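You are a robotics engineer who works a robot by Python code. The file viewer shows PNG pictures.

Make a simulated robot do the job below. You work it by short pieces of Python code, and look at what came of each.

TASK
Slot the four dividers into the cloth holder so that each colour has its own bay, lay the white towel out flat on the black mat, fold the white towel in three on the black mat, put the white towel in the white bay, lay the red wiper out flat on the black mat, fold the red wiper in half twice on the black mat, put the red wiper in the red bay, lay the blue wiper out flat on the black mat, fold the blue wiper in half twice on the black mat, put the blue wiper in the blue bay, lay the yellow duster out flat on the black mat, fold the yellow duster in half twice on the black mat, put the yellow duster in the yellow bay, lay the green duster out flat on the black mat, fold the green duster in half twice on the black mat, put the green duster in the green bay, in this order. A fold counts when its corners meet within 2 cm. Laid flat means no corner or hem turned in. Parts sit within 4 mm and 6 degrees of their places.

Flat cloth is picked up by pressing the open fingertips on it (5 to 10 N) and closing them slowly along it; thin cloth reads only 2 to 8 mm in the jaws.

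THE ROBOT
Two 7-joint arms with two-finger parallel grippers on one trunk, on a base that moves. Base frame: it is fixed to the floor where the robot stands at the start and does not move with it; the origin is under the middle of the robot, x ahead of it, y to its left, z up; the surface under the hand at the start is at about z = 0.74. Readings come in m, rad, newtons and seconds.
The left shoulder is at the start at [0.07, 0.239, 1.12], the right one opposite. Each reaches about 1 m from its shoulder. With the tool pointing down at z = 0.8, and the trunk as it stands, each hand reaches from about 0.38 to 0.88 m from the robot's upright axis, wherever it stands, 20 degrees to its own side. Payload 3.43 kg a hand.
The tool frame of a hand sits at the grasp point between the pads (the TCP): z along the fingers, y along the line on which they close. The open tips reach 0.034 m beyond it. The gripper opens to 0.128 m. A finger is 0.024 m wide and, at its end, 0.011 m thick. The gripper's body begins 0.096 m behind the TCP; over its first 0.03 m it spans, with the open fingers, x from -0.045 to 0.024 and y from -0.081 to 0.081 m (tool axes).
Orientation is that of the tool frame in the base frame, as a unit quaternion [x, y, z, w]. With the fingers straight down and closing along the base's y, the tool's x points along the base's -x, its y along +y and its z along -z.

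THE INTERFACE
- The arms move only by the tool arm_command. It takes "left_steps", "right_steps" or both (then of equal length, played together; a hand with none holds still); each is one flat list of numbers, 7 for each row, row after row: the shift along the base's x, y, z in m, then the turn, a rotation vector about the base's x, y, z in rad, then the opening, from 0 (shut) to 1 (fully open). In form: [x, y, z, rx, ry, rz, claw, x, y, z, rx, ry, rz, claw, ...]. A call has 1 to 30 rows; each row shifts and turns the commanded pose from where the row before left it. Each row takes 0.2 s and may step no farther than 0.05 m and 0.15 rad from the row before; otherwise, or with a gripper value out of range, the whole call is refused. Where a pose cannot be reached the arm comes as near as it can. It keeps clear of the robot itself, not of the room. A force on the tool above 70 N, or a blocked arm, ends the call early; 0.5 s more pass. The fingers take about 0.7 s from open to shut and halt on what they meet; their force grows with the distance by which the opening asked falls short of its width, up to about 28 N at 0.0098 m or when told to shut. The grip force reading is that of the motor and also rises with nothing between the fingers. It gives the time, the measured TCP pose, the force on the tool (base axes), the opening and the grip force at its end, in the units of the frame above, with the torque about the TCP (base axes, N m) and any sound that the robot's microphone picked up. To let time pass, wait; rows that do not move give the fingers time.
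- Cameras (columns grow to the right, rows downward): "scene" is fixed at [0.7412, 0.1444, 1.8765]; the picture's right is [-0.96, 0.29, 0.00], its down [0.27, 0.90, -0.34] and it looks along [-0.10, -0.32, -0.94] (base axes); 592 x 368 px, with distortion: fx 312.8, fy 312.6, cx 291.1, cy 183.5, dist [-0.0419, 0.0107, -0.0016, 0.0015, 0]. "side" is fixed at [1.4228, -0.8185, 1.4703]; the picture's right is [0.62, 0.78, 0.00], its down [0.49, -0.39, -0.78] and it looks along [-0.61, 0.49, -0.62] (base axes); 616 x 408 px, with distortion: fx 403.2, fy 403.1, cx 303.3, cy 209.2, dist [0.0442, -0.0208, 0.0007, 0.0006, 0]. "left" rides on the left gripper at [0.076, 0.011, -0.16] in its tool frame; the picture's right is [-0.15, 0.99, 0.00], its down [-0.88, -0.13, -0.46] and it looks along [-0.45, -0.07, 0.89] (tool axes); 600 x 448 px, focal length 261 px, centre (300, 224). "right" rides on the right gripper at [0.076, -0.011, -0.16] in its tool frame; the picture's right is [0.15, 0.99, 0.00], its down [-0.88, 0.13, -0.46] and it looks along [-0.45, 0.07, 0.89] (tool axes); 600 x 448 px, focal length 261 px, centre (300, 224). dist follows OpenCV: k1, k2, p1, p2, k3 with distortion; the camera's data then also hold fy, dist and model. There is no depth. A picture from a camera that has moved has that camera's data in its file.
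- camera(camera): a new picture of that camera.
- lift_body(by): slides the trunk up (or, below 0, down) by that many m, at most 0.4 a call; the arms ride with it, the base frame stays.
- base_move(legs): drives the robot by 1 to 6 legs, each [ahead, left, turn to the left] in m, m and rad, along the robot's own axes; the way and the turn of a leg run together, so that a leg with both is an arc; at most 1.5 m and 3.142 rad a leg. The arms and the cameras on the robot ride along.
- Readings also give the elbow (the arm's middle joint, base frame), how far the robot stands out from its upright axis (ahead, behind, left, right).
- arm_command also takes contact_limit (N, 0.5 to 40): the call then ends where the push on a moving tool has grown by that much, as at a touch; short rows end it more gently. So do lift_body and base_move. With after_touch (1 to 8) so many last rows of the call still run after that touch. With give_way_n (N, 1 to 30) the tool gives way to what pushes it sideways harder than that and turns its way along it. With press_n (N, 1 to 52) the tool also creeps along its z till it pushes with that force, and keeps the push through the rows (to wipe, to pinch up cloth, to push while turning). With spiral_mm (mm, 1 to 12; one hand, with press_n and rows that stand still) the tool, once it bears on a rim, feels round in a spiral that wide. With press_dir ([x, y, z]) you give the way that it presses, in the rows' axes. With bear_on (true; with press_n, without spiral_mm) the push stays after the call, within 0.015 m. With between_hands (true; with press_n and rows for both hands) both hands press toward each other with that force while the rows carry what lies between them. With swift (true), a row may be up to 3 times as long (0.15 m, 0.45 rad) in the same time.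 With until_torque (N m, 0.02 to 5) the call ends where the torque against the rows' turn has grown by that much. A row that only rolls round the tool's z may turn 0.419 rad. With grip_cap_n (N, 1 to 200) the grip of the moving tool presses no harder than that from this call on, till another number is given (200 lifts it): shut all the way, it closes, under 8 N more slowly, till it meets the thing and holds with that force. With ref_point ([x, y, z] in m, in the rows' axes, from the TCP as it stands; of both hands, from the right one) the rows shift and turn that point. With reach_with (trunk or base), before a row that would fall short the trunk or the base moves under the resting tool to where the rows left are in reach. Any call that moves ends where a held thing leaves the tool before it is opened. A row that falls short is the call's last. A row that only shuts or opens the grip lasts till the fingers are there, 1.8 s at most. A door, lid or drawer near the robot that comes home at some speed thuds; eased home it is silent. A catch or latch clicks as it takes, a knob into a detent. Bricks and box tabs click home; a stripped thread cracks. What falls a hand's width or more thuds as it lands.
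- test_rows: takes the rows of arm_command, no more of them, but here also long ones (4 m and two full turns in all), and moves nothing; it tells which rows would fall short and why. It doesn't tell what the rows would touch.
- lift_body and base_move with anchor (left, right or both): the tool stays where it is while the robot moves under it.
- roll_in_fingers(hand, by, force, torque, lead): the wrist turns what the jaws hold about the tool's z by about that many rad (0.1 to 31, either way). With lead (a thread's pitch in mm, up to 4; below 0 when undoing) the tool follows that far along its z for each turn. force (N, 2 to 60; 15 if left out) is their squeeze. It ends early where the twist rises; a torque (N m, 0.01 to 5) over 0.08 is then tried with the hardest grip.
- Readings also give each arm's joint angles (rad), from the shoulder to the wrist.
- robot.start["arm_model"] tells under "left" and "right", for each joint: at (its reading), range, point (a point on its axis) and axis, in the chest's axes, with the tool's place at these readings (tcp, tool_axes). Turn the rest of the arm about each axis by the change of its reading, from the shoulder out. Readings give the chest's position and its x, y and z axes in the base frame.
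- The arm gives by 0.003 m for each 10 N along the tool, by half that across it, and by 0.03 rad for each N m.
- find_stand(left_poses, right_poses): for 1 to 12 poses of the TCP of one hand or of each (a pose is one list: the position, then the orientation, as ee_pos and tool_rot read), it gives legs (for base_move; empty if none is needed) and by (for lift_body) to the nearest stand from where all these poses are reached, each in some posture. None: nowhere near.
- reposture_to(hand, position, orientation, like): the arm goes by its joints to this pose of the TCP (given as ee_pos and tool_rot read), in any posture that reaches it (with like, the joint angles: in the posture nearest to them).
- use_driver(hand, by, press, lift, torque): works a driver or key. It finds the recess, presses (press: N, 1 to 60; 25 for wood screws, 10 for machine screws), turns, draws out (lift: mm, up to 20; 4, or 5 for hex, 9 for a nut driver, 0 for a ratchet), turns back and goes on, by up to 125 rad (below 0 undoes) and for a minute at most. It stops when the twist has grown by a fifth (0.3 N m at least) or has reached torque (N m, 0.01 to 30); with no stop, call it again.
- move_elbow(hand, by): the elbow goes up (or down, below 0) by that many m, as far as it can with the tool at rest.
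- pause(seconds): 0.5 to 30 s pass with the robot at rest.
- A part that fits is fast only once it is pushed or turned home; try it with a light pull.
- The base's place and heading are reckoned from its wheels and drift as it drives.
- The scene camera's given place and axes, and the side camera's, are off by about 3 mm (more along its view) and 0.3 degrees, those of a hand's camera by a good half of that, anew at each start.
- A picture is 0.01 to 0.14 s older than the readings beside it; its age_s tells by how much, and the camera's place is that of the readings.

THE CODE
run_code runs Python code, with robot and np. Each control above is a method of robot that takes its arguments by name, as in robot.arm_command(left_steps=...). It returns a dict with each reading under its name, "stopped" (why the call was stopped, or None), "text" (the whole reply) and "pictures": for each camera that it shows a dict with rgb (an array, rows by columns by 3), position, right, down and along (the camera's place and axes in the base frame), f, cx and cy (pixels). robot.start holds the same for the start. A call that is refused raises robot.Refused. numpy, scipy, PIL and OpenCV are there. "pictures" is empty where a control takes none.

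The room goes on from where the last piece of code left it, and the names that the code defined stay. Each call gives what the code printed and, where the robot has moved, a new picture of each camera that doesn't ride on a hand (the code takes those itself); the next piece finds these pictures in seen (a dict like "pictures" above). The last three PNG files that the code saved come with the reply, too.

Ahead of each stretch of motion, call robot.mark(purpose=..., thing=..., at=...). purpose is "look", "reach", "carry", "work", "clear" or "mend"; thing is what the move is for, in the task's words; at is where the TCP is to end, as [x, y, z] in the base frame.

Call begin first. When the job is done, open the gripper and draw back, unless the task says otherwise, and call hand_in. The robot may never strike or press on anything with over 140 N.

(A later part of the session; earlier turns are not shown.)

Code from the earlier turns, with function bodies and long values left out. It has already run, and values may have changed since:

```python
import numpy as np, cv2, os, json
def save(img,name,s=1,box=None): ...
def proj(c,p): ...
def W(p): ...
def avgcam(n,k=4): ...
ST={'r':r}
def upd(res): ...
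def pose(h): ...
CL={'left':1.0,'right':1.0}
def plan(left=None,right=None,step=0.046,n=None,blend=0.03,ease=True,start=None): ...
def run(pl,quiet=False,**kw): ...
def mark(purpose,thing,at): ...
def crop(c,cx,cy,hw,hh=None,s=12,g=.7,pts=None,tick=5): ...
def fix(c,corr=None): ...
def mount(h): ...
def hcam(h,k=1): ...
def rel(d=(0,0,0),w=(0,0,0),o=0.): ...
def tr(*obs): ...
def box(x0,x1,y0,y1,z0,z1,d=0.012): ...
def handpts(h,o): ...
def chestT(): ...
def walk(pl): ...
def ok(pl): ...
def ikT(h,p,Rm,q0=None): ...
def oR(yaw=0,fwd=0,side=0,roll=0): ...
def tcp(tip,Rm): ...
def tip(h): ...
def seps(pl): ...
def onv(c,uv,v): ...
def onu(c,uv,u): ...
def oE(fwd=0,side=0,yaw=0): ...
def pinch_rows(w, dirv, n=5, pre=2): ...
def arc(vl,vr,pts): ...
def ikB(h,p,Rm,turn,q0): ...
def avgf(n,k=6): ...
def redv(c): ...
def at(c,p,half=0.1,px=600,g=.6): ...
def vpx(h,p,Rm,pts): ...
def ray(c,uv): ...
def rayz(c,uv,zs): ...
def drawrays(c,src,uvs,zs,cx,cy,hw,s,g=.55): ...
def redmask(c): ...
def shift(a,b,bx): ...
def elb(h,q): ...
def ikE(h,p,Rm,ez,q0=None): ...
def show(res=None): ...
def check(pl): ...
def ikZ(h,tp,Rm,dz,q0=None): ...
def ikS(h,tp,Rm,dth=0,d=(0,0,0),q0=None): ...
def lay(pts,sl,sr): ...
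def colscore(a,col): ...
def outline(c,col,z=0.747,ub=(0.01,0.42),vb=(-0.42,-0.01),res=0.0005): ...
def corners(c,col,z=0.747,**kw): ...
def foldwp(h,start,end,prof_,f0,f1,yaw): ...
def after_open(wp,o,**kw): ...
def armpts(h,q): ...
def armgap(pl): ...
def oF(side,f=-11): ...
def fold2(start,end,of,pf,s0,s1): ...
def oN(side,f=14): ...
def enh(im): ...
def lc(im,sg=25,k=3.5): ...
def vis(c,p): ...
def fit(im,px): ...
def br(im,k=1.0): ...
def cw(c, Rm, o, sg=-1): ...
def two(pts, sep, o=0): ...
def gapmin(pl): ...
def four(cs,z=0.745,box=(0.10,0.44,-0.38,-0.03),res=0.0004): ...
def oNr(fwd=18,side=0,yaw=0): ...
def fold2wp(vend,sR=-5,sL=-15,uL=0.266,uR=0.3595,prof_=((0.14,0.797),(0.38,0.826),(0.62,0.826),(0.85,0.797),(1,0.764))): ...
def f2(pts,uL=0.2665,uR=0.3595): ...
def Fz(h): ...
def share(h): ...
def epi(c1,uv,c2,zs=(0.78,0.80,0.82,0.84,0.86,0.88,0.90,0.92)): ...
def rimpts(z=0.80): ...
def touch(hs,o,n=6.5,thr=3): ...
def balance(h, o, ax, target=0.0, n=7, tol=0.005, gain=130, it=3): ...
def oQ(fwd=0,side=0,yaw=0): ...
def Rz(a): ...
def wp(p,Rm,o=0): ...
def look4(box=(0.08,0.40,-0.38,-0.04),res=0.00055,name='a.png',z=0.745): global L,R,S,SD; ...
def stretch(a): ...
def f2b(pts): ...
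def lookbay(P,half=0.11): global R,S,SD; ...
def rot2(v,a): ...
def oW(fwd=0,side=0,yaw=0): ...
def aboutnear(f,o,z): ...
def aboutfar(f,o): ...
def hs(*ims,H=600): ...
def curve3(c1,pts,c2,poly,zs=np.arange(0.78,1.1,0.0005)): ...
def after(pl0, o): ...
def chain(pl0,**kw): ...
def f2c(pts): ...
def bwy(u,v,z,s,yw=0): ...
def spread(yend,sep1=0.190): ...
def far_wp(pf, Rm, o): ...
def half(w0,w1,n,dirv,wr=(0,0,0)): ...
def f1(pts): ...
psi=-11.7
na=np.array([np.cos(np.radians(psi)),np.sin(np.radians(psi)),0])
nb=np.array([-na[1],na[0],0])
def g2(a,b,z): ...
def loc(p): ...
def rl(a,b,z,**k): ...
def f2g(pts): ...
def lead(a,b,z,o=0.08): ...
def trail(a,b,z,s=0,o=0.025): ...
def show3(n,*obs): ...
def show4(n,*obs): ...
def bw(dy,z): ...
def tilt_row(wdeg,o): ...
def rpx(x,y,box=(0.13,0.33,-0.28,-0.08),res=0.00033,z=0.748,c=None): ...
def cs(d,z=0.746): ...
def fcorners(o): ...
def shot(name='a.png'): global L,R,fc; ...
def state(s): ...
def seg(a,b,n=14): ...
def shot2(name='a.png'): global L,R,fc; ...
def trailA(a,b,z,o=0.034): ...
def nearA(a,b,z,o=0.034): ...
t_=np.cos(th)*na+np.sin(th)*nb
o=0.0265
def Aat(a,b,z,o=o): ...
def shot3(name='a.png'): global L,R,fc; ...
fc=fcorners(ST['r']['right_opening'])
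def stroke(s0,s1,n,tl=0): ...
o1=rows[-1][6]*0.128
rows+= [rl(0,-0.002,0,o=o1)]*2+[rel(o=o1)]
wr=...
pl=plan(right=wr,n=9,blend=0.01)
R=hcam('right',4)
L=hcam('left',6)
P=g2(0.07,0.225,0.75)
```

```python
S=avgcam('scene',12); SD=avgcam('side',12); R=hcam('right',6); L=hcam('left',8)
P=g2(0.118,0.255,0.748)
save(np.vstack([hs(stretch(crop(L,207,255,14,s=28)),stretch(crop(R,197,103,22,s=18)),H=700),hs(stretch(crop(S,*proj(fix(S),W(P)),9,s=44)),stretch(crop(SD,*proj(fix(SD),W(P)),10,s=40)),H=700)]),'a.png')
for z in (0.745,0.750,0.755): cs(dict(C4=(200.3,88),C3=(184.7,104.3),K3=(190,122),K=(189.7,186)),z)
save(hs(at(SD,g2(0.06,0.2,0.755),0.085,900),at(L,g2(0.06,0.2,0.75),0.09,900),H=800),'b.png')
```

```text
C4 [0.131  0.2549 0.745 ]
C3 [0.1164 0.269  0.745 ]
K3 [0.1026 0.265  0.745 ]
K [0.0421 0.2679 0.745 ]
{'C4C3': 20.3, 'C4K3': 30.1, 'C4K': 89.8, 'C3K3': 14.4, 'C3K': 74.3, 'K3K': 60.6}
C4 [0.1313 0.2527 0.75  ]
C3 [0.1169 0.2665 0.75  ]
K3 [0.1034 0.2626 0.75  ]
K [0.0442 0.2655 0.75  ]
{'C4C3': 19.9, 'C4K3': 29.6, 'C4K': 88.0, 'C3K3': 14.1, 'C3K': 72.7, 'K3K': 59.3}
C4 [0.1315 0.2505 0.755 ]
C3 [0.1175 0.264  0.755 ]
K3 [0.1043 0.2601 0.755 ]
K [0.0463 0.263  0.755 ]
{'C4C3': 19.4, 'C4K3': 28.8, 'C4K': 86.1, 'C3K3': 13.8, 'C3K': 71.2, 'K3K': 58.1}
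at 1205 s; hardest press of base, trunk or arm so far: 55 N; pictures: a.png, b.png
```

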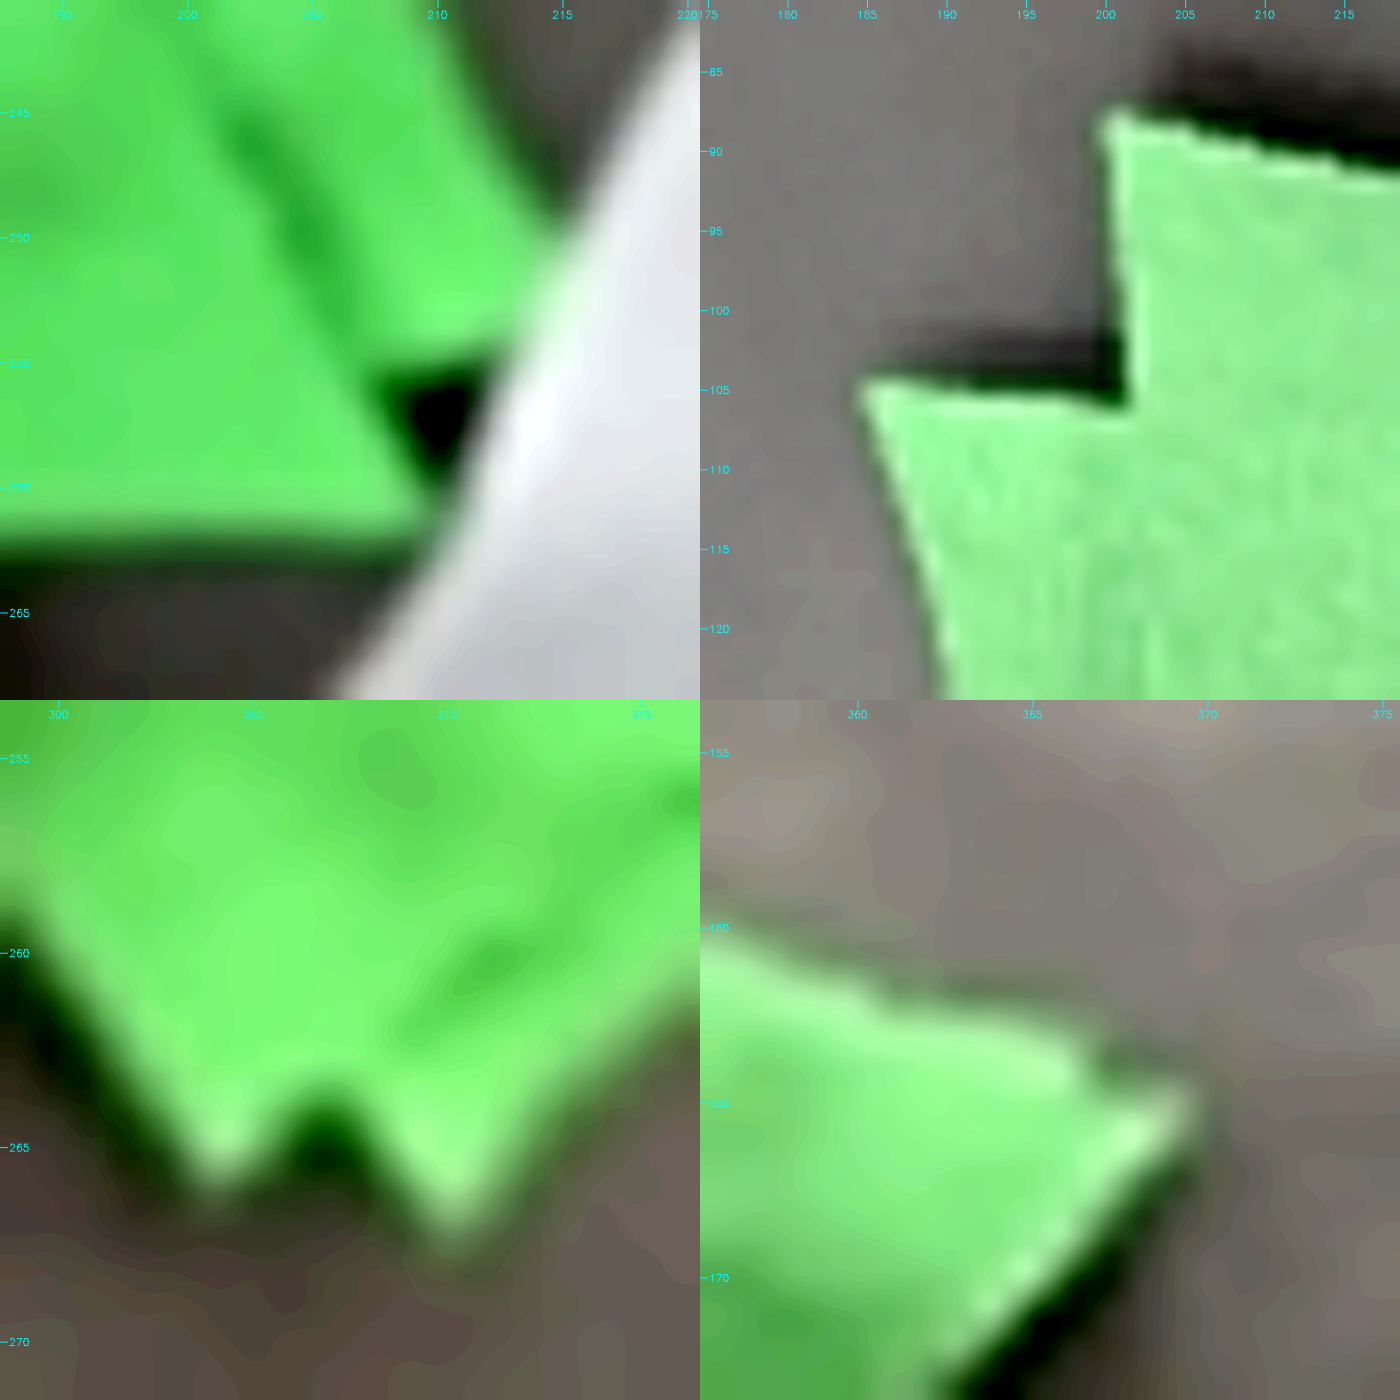

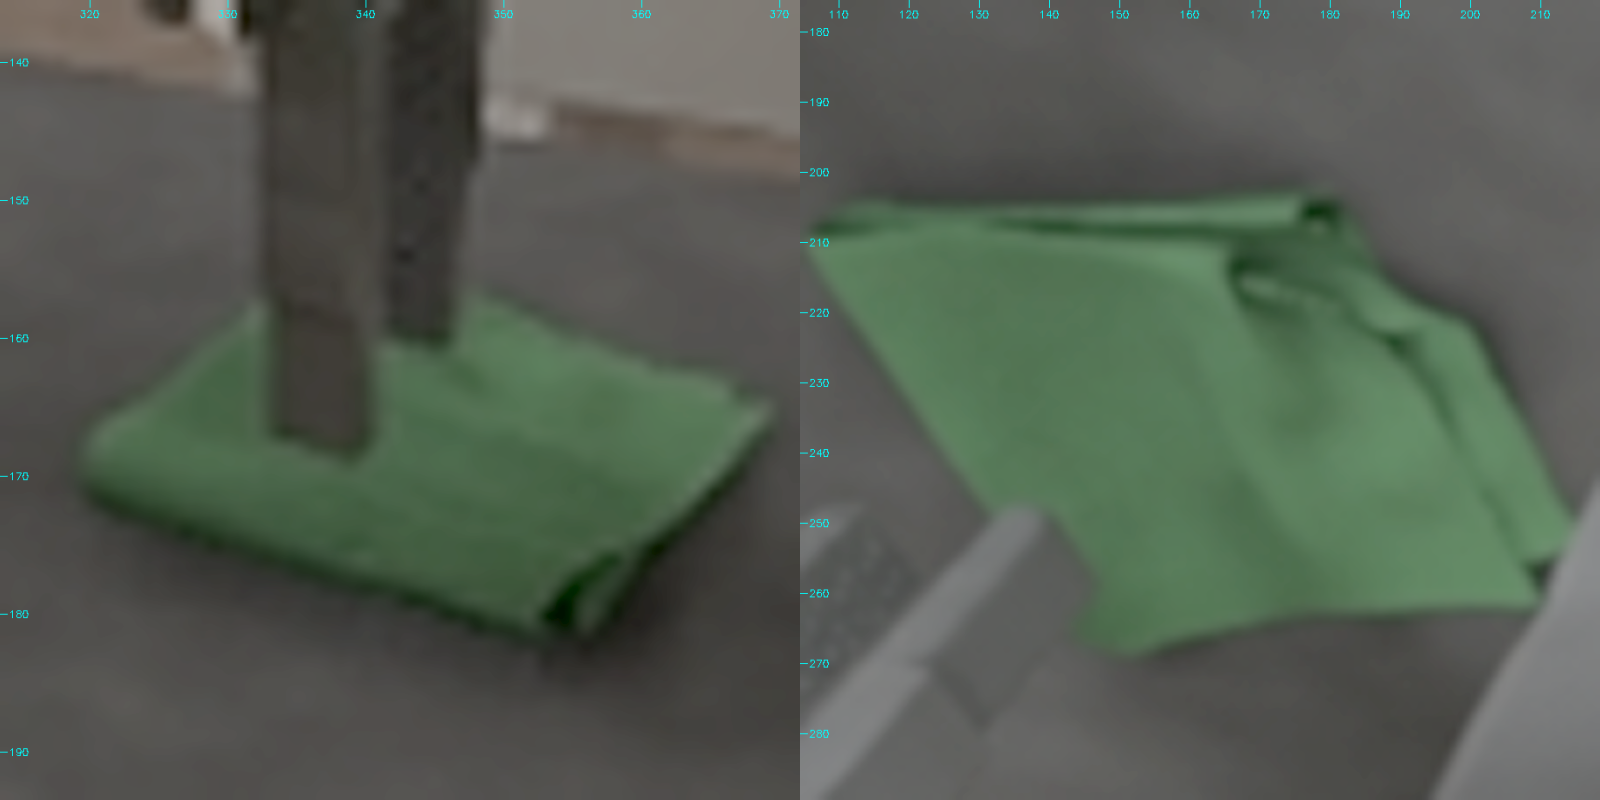

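```python
yw=-55; th=np.radians(yw); e=-np.sin(th)*na+np.cos(th)*nb; t_=np.cos(th)*na+np.sin(th)*nb
o=0.064
Rq=oR(psi+yw,-2,-2.8); print(Rq.round(3), e, t_)
def Bat(a,b,z,o=o): # far-side inner corner of the left finger
    xs=Rq[:,0]*np.sign(Rq[:,0]@t_)
    return wp(g2(a,b,z)-0.012*xs+Rq[:,1]*o/2,Rq,o)
wr=[wp(g2(0.068,0.20,0.790),oR(psi-25,0,2),0.05),Bat(0.100,0.2545,0.772),Bat(0.100,0.2545,0.7545)]
pl=plan(right=wr,blend=0.008); good=ok(pl); print(good,armgap(pl).min(),gapmin(pl))
```

```text
[[ 0.395 -0.917 -0.059]
 [-0.918 -0.397  0.013]
 [-0.035  0.049 -0.998]] [0.9184 0.3955 0.    ] [ 0.3955 -0.9184  0.    ]
hands apart (0.115, 8) max u {'left': 0.209, 'right': 0.358} body z {'left': 0.998, 'right': 0.881} finger z {'left': 0.876, 'right': 0.754}
 | right elbow z>=1.14 margin (0.36, 2) q [ 1.68 -0.04 -1.96  1.4  -1.32  1.2   2.52]
rows 9 | every row is in reach
True 0.27 0.1154157943827076
at 1205 s; hardest press of base, trunk or arm so far: 55 N; pictures: scene, side
```

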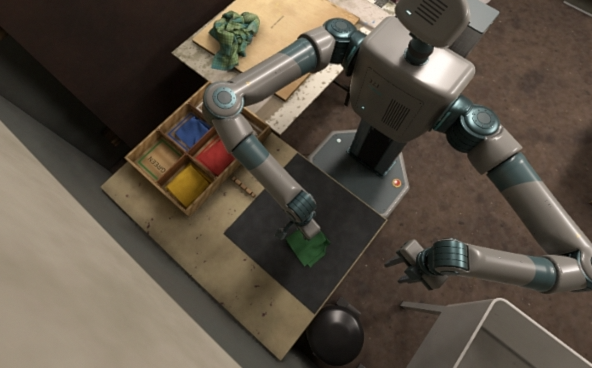

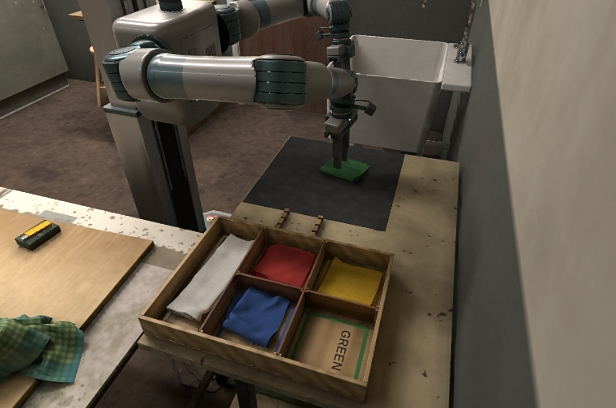

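```python
mark('mend','green duster',wr[-1][0])
r=run(pl,quiet=True); print(r['stopped'],share('right')['F'])
def fcs(o):
    p,Rm=pose('right'); c=tip('right'); xs=Rm[:,0]; out={}
    for nm,sy in (('A',1),('B',-1)):
        for nx,sx in (('f',1),('n',-1)):
            for ni,d in (('i',0),('o',0.011)): out[nm+nx+ni]=c+xs*sx*0.012+Rm[:,1]*sy*(o/2+d)
    return out
def shot4(name='a.png',P=None):
    global R,L,fc
    R=hcam('right',4); L=hcam('left',4); fc=fcs(ST['r']['right_opening']); print('open',ST['r']['right_opening'])
    for k in ('Afi','Afo','Bfi','Bfo'): print(k,loc(fc[k]))
    P=g2(0.075,0.235,0.75) if P is None else P
    save(hs(at(R,P,0.065,900,g=0.5),at(L,P,0.07,900),H=900),name)
shot4()
```

```text
None [-0.8  0.6  0.7]
open 0.0644
Afi [0.0454 0.2159 0.7562]
Afo [0.0364 0.2096 0.7567]
Bfi [0.0982 0.2527 0.753 ]
Bfo [0.1072 0.259  0.7525]
at 1208 s; hardest press of base, trunk or arm so far: 55 N; pictures: scene, side, a.png
```

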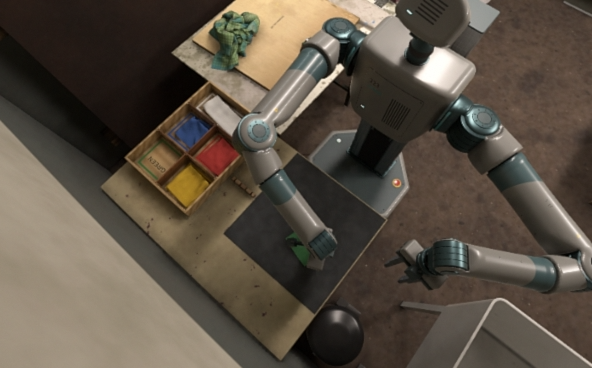

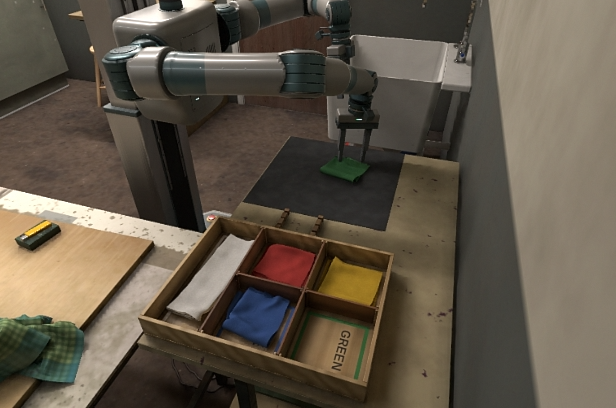

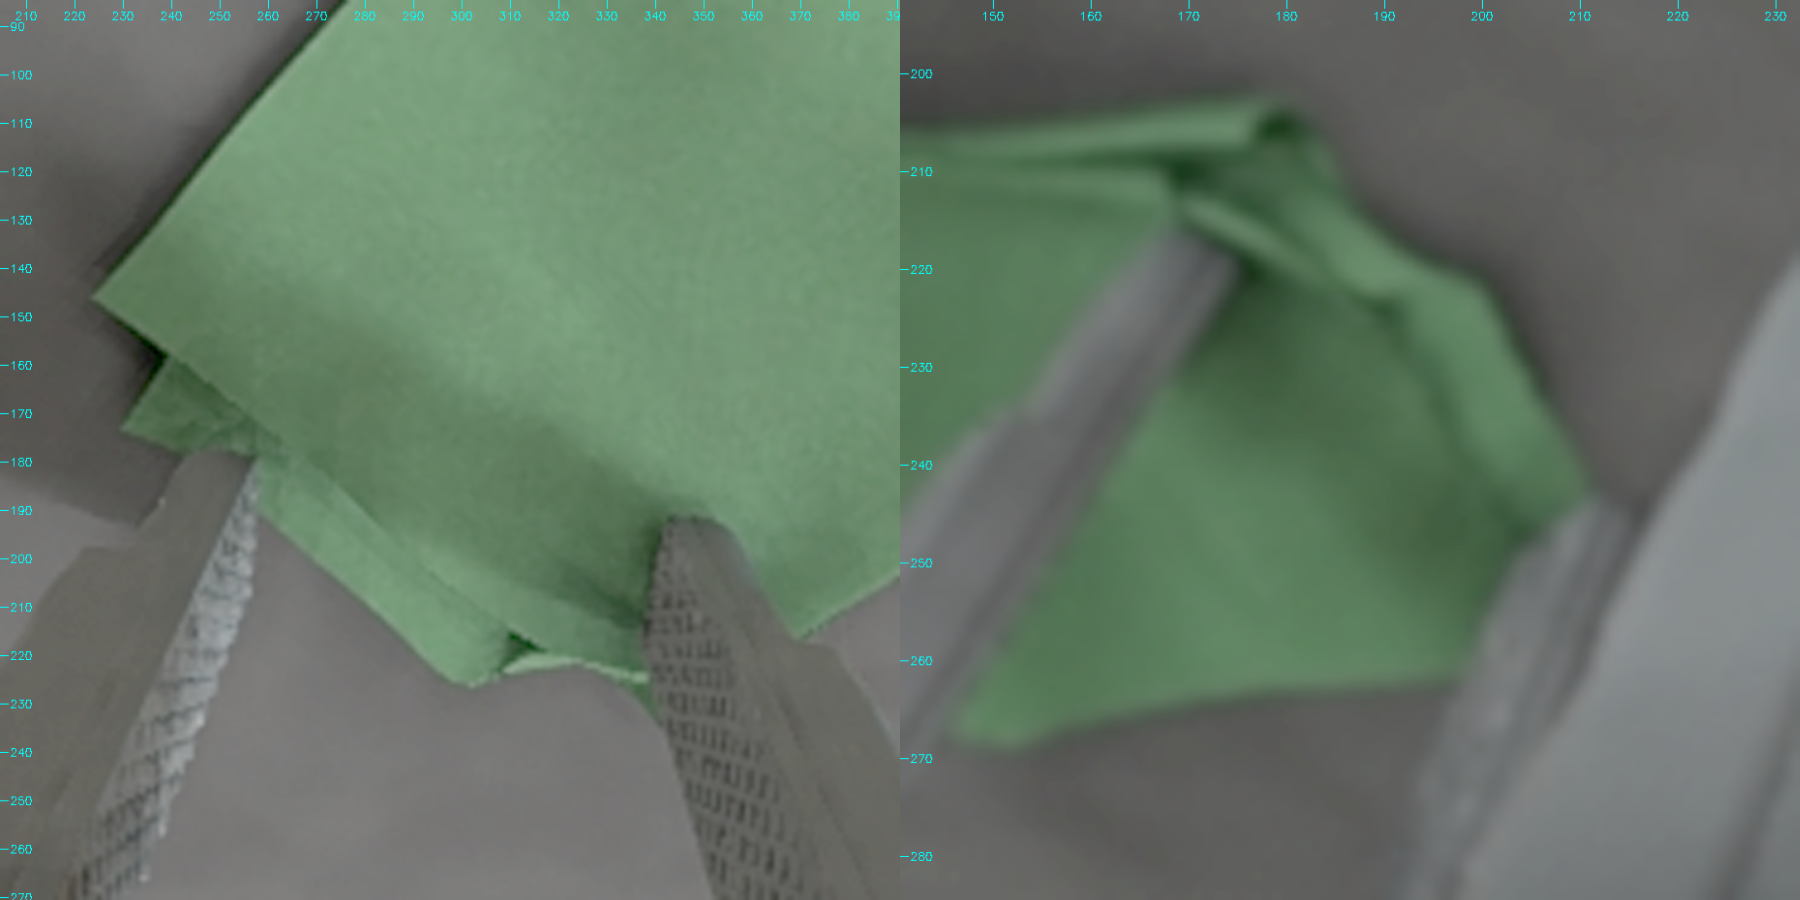

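```python
run({'right':[rl(0.002,0.003,-0.003,o=o),rl(0,0,-0.0035,o=o)]},quiet=True)
touch(['right'],o,n=7,thr=4)
def along():
    s_=share('right'); return s_['du']*e[0]+s_['dv']*e[1]
print(along())
for i in range(2):
    x_=along()
    if abs(x_-0.004)<0.016: break
    run({'right':[tilt_row(t_*0.8*np.sign(x_),o)]+[rel(o=o)]*2},quiet=True,press_n=7,press_dir=[0,0,-1]); print(share('right'),along())
shot4()
```

```text
right {'F': array([-1.7,  0.2,  8.4]), 'du': np.float64(-0.0345), 'dv': np.float64(-0.0065)} [ 0.2583 -0.1141  0.753 ]
-0.03425744592299578
{'F': array([-0.3,  0.2,  6.7]), 'du': np.float64(-0.0391), 'dv': np.float64(-0.005)} -0.037888981023329535
{'F': array([-0.1, -0.4,  6.9]), 'du': np.float64(-0.0404), 'dv': np.float64(-0.002)} -0.03789632481138665
open 0.0648
Afi [0.0465 0.2188 0.7547]
Afo [0.0375 0.2125 0.7557]
Bfi [0.0994 0.2557 0.7492]
Bfo [0.1084 0.262  0.7483]
at 1211 s; hardest press of base, trunk or arm so far: 55 N; pictures: scene, side, a.png
```

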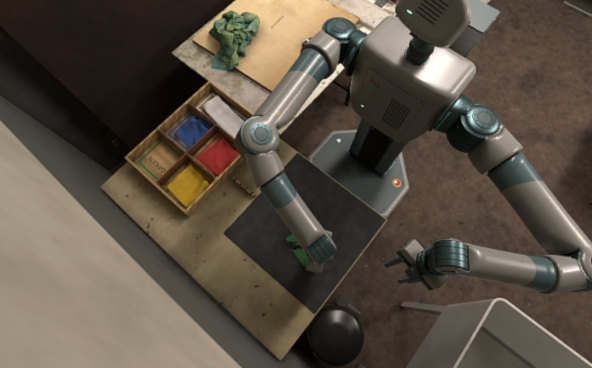

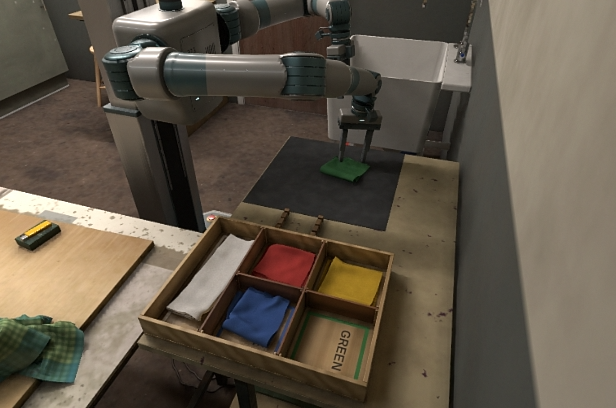

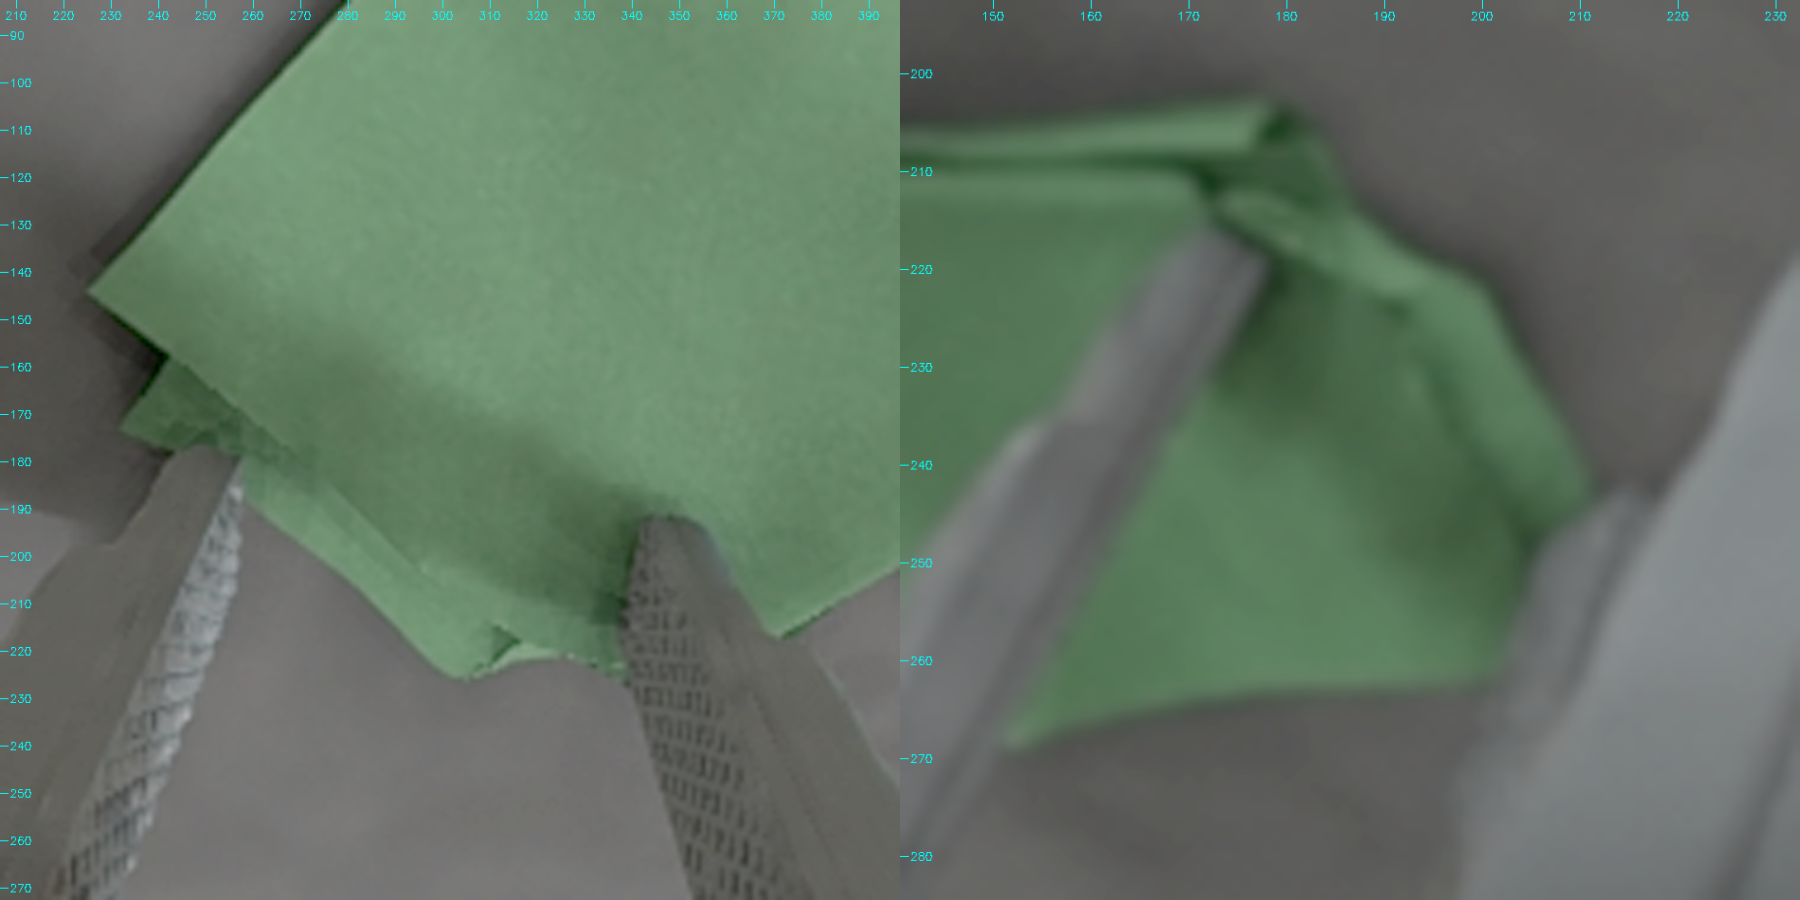

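```python
def tilt_about(pt,wdeg,o):
    p,Rm=pose('right'); w=np.radians(wdeg); return rel(np.cross(w,p-pt),w=wdeg,o=o)
Apt=(fc['Ano']+fc['Ani'])/2
run({'right':[tilt_about(Apt,-t_*1.7,o)]*2+[rel(o=o)]*2},quiet=True,press_n=7,press_dir=[0,0,-1]); print(share('right'),along())
for i in range(2):
    x_=along()
    if x_>-0.012: break
    run({'right':[tilt_about(Apt,-t_*0.6,o)]+[rel(o=o)]*2},quiet=True,press_n=7,press_dir=[0,0,-1]); print(share('right'),along())
shot4()
```

```text
{'F': array([0.7, 0.2, 1.9]), 'du': np.float64(0.0219), 'dv': np.float64(-0.0045)} 0.018334020989880264
open 0.0647
Afi [0.0482 0.2194 0.7539]
Afo [0.0393 0.2131 0.7554]
Bfi [0.1006 0.2564 0.7455]
Bfo [0.1095 0.2627 0.7441]
at 1213 s; hardest press of base, trunk or arm so far: 55 N; pictures: scene, side, a.png
```

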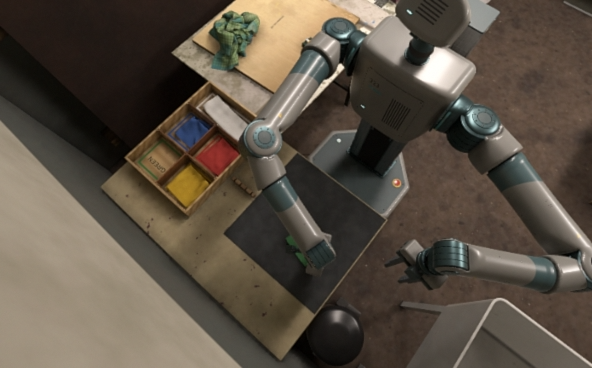

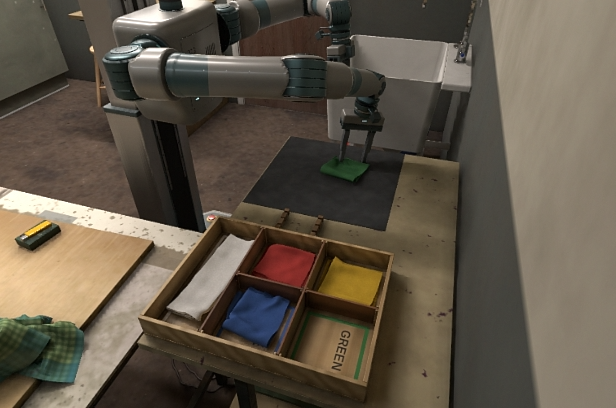

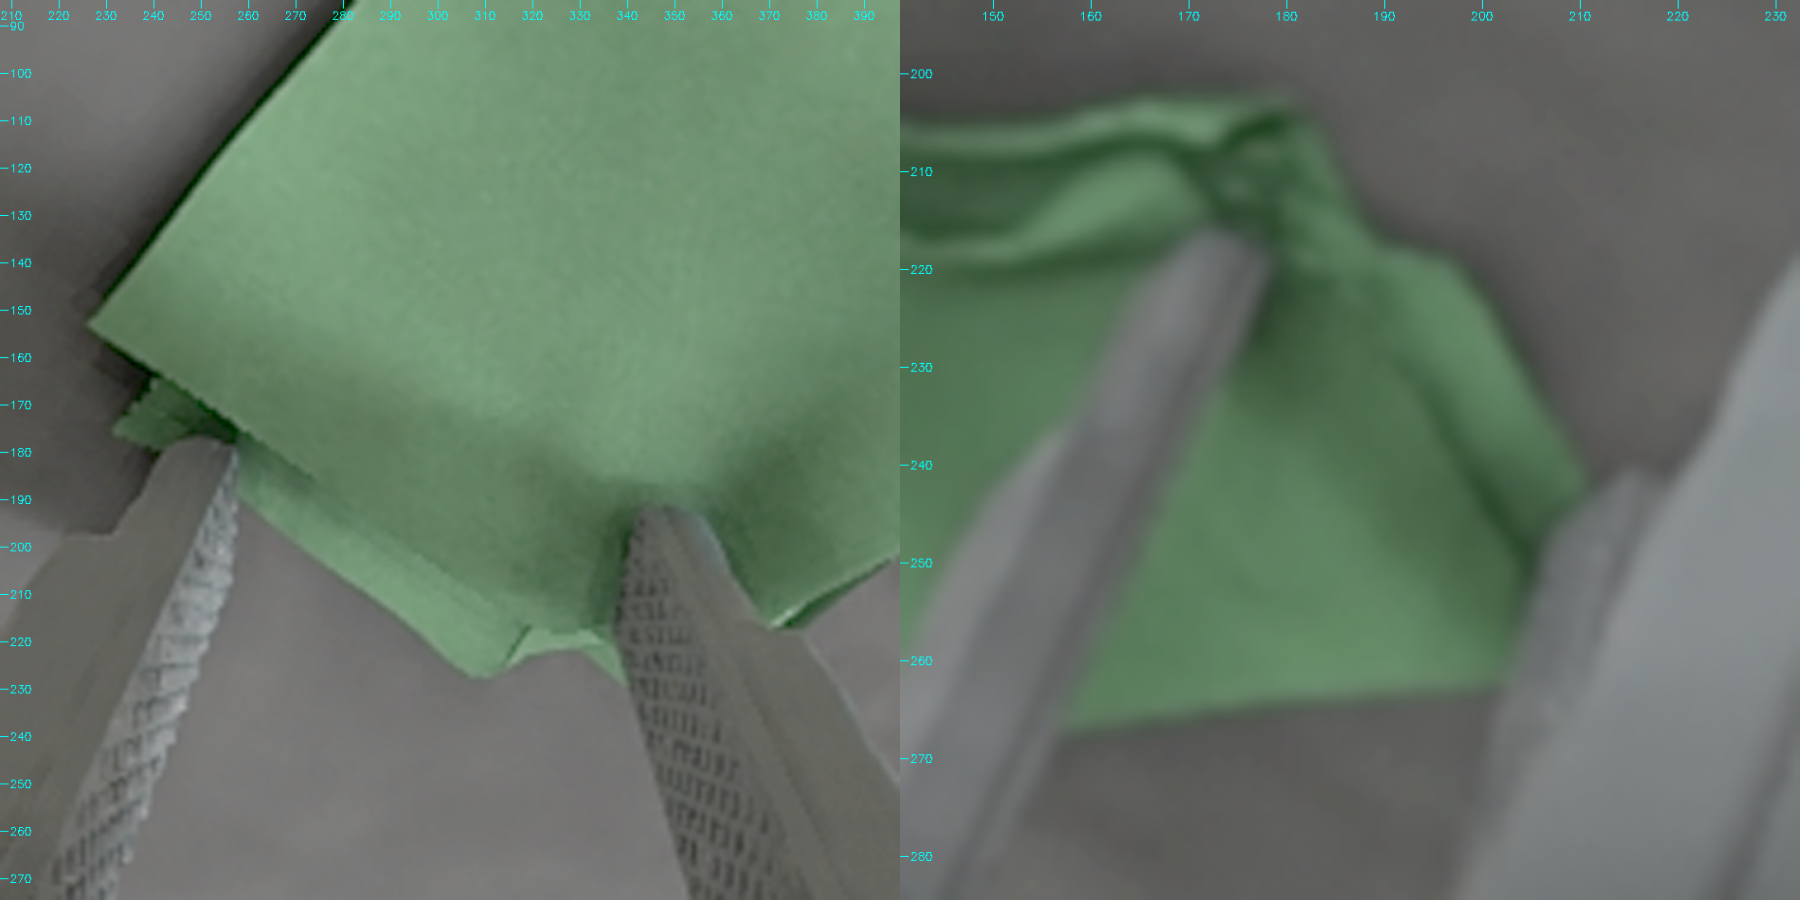

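```python
print(share('right')); upd(robot.pause(seconds=0.5)); print(share('right'),along())
look4((0.13,0.33,-0.28,-0.08),0.00033,'a.png',0.748); SD=avgcam('side',12); L=hcam('left',6)
save(hs(at(SD,g2(0.06,0.2,0.755),0.085,900),at(L,g2(0.06,0.2,0.75),0.09,900),H=800),'b.png')
cs(dict(C4=(226,153),C3=(231.3,175.3)),0.748)
```

```text
{'F': array([0.7, 0.2, 1.9]), 'du': np.float64(0.0219), 'dv': np.float64(-0.0045)}
{'F': array([-0.1,  1. ,  2.4]), 'du': np.float64(0.0479), 'dv': np.float64(0.0286)} 0.05530618303963467
C4 [0.1306 0.2571 0.748 ]
C3 [0.1181 0.268  0.748 ]
{'C4C3': 16.6}
at 1213 s; hardest press of base, trunk or arm so far: 55 N; pictures: scene, side, a.png, b.png
```

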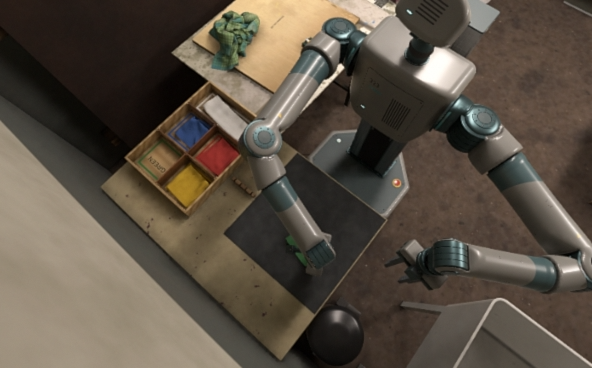

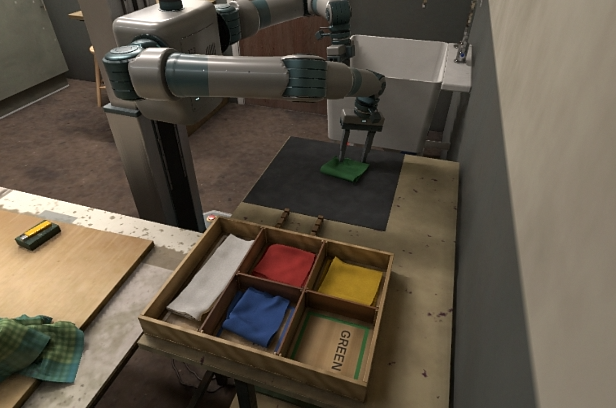

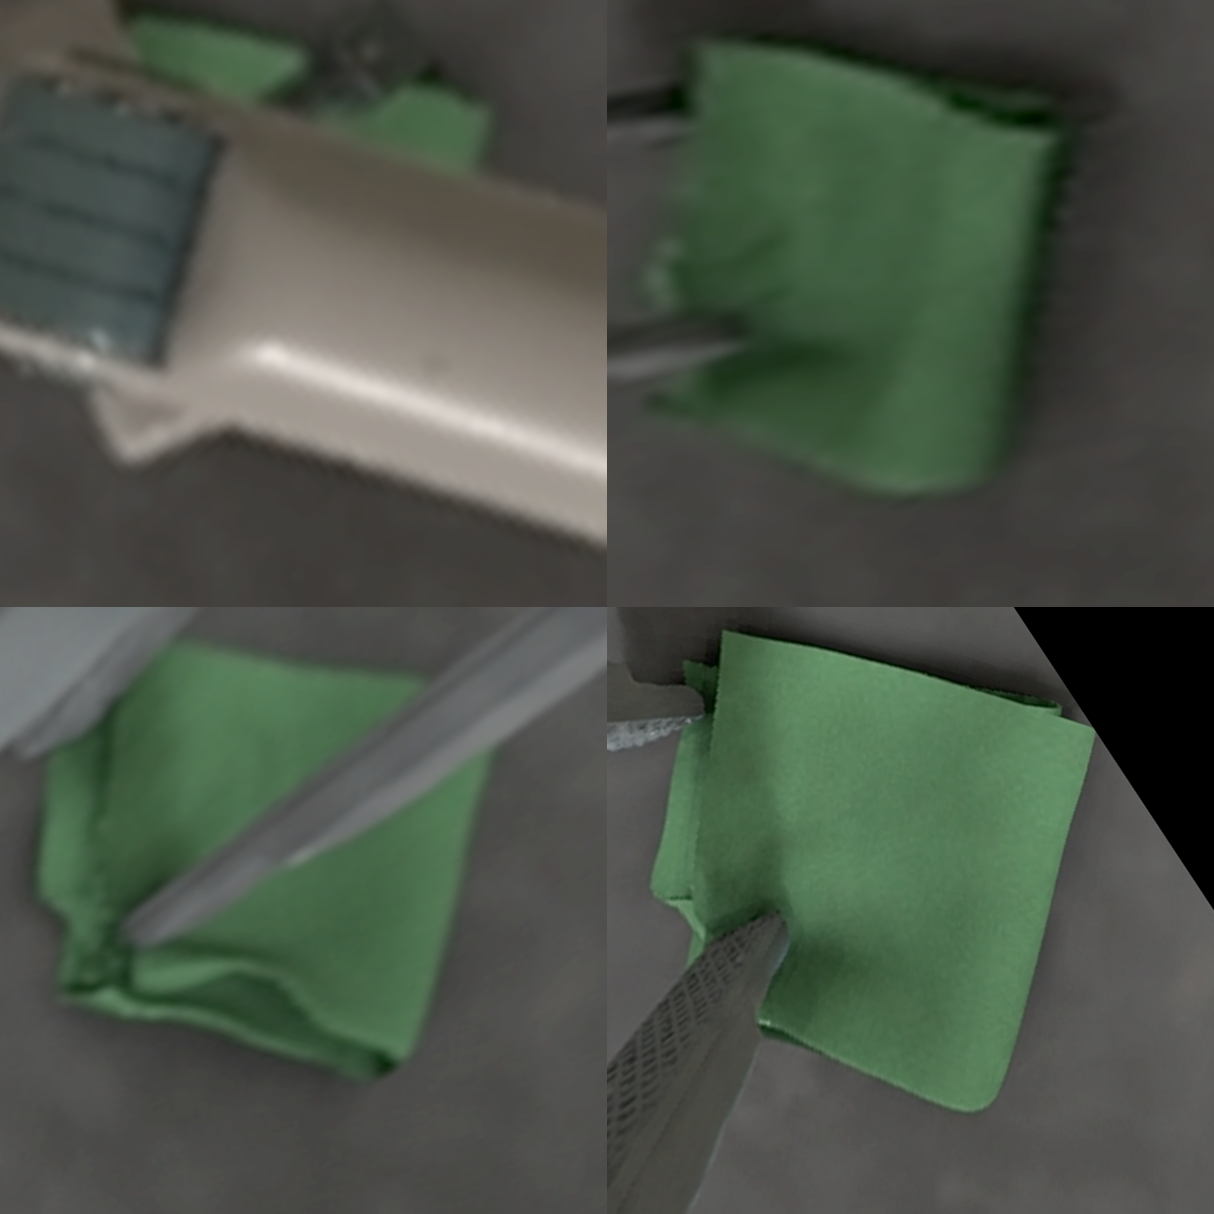

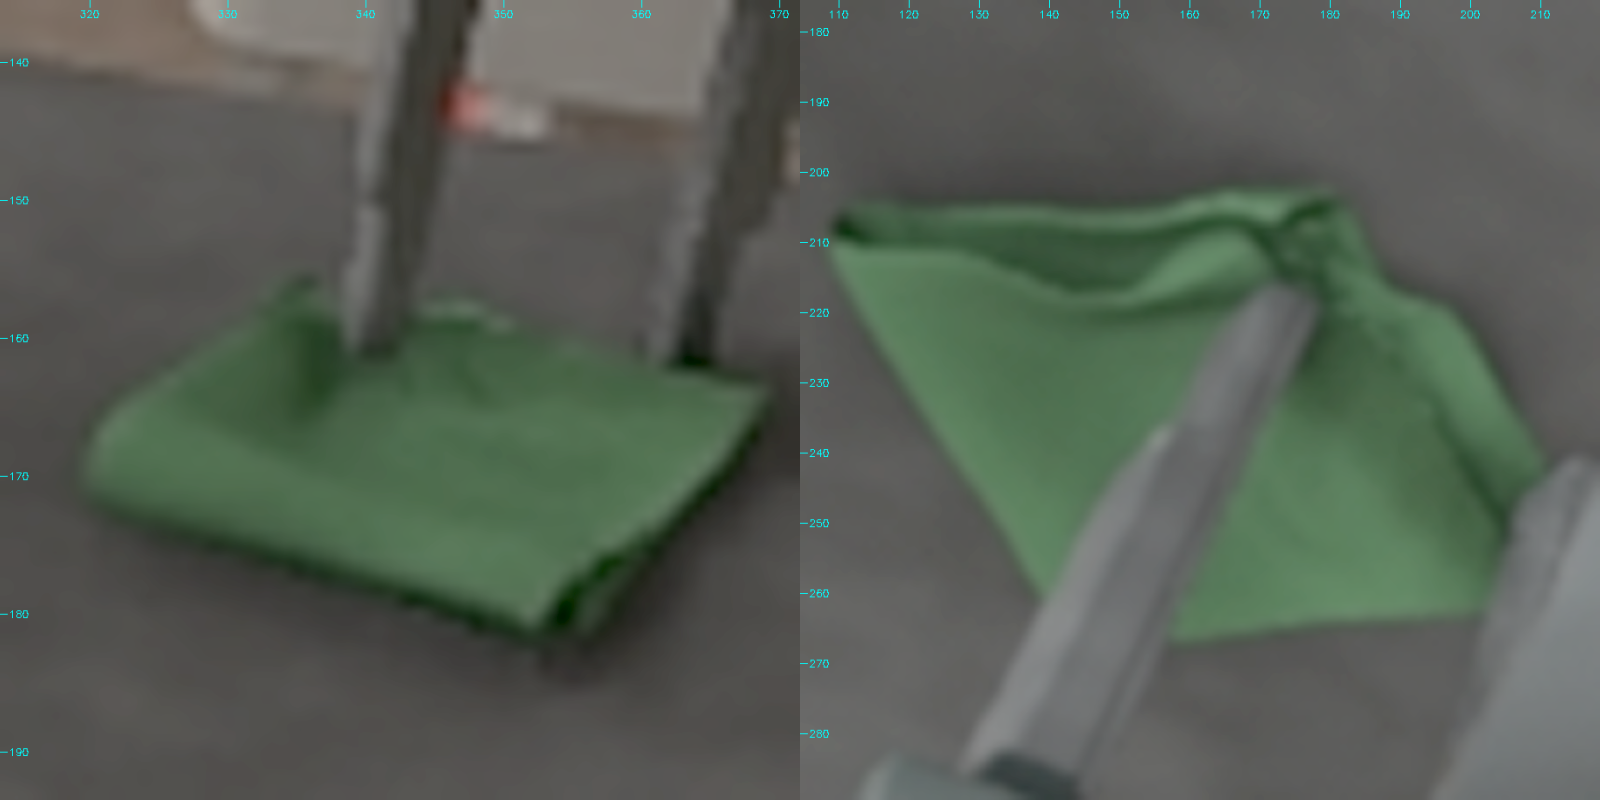

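```python
fc=fcs(ST['r']['right_opening']); Bpt=fc['Bfo']
run({'right':[tilt_about(Bpt,t_*1.7,o)]*2+[rel(o=o)]*2},quiet=True,press_n=7,press_dir=[0,0,-1]); print(share('right'),along())
for i in range(2):
    x_=along()
    if x_<0.022: break
    run({'right':[tilt_about(Bpt,t_*0.9,o)]+[rel(o=o)]*2},quiet=True,press_n=7,press_dir=[0,0,-1]); print(share('right'),along())
shot4()
```

```text
{'F': array([1.4, 0.4, 6.6]), 'du': np.float64(0.0042), 'dv': np.float64(-0.0024)} 0.00290816559548985
open 0.0648
Afi [0.0471 0.2194 0.7489]
Afo [0.0382 0.2131 0.7497]
Bfi [0.0999 0.2567 0.7441]
Bfo [0.1089 0.263  0.7433]
at 1214 s; hardest press of base, trunk or arm so far: 55 N; pictures: scene, side, a.png
```

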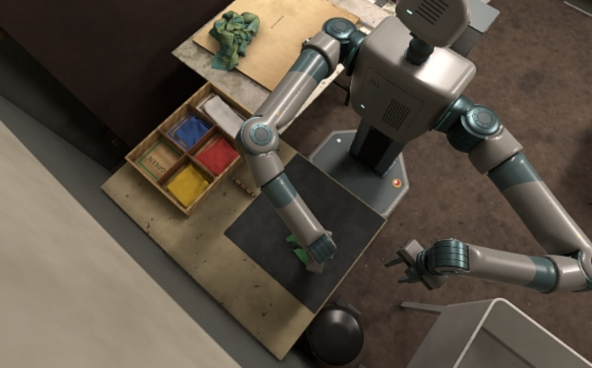

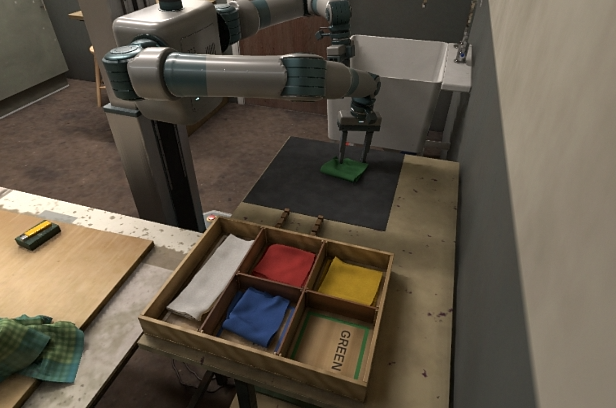

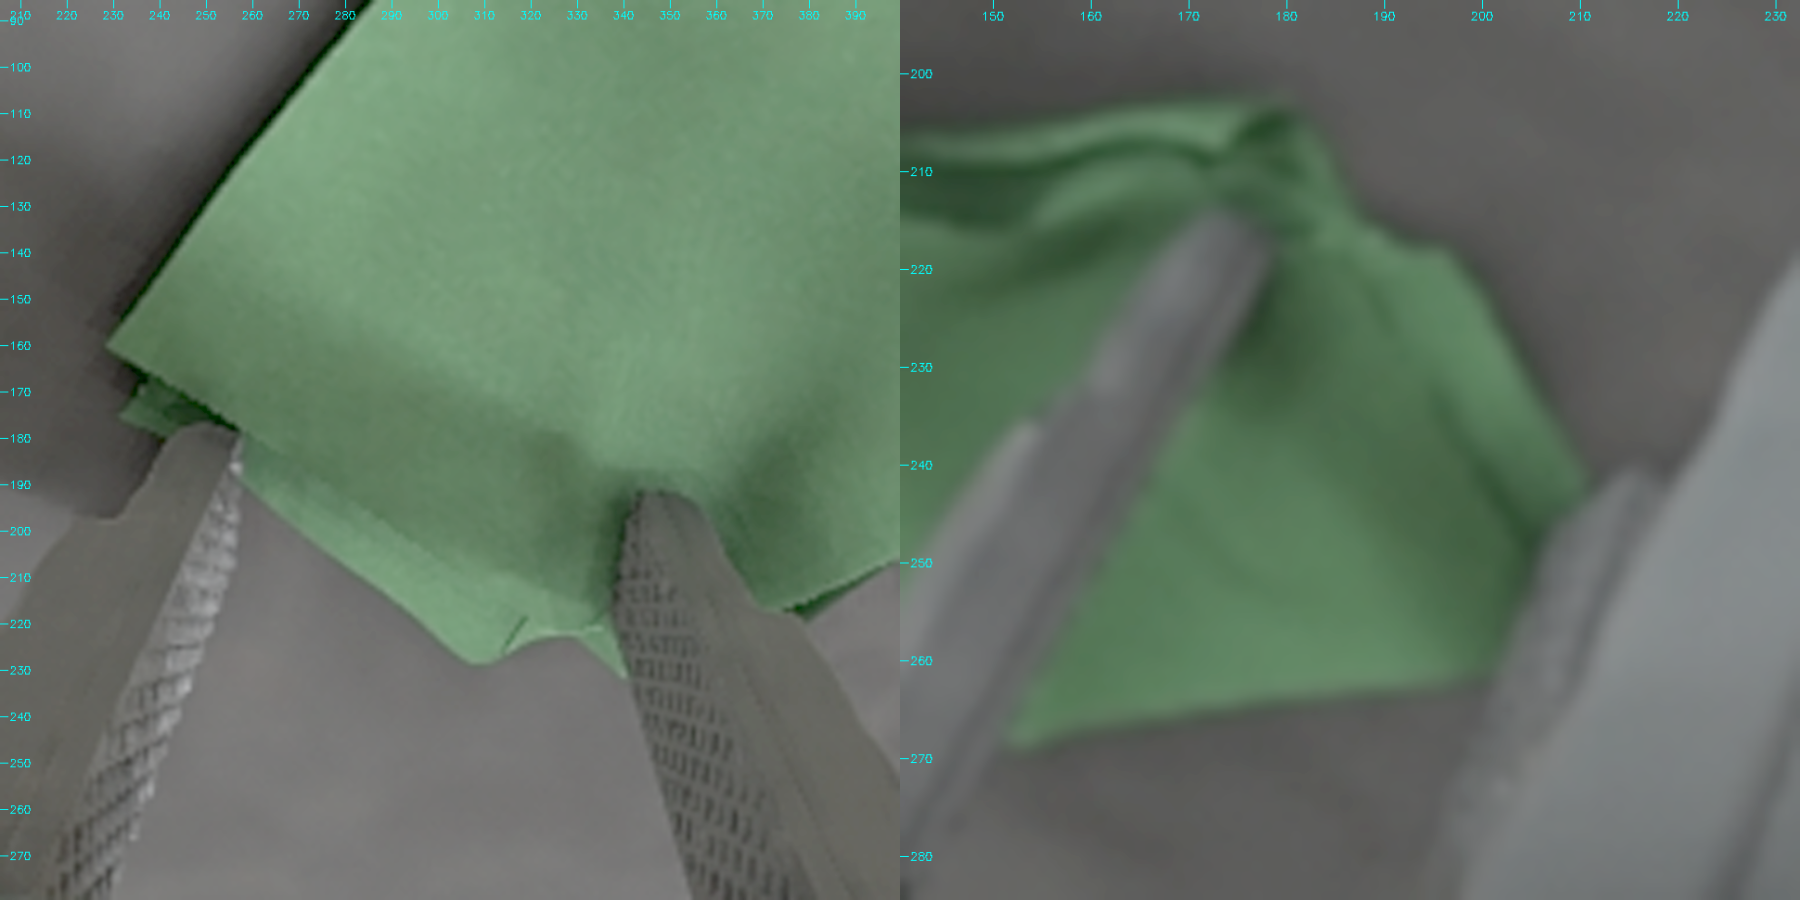

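```python
cs(dict(C4=(228.5,160),C3=(231.3,175.3)),0.748)
def two(A0,B0,A1,B1,n,off):
    def st(s):
        A=np.array(A0)+(np.array(A1)-A0)*s; B=np.array(B0)+(np.array(B1)-B0)*s; d=B-A; y_=np.arctan2(-d[0],d[1])
        return (A+B)/2+off*np.array([np.cos(y_),np.sin(y_)]),y_,np.linalg.norm(d)
    rows=[]; o0=CL['right']*0.128
    for i in range(n):
        c0,y0,_=st(i/n); c1,y1,oo=st((i+1)/n); d=c1-c0
        rows.append(rl(d[0],d[1],0,w=(0,0,np.degrees(y1-y0)),o=o0+oo-st(0)[2]))
    return rows+[[0]*6+[rows[-1][6]]]*2
mark('work','green duster',tcp(tip('right')-0.005*na,pose('right')[1]))
run({'right':two((0.0471,0.2194),(0.0999,0.2567),(0.038,0.2194),(0.0999,0.2567),2,-0.012)},quiet=True,press_n=7,press_dir=[0,0,-1]); print(share('right'),along())
shot4()
```

```text
C4 [0.1268 0.2591 0.748 ]
C3 [0.1185 0.267  0.748 ]
{'C4C3': 11.5}
{'F': array([2.3, 1.8, 5.1]), 'du': np.float64(0.0037), 'dv': np.float64(0.0049)} 0.005336424573527951
open 0.0719
Afi [0.0401 0.219  0.7489]
Afo [0.0307 0.2133 0.7497]
Bfi [0.1014 0.2562 0.7438]
Bfo [0.1107 0.2619 0.743 ]
at 1215 s; hardest press of base, trunk or arm so far: 55 N; pictures: scene, side, a.png
```

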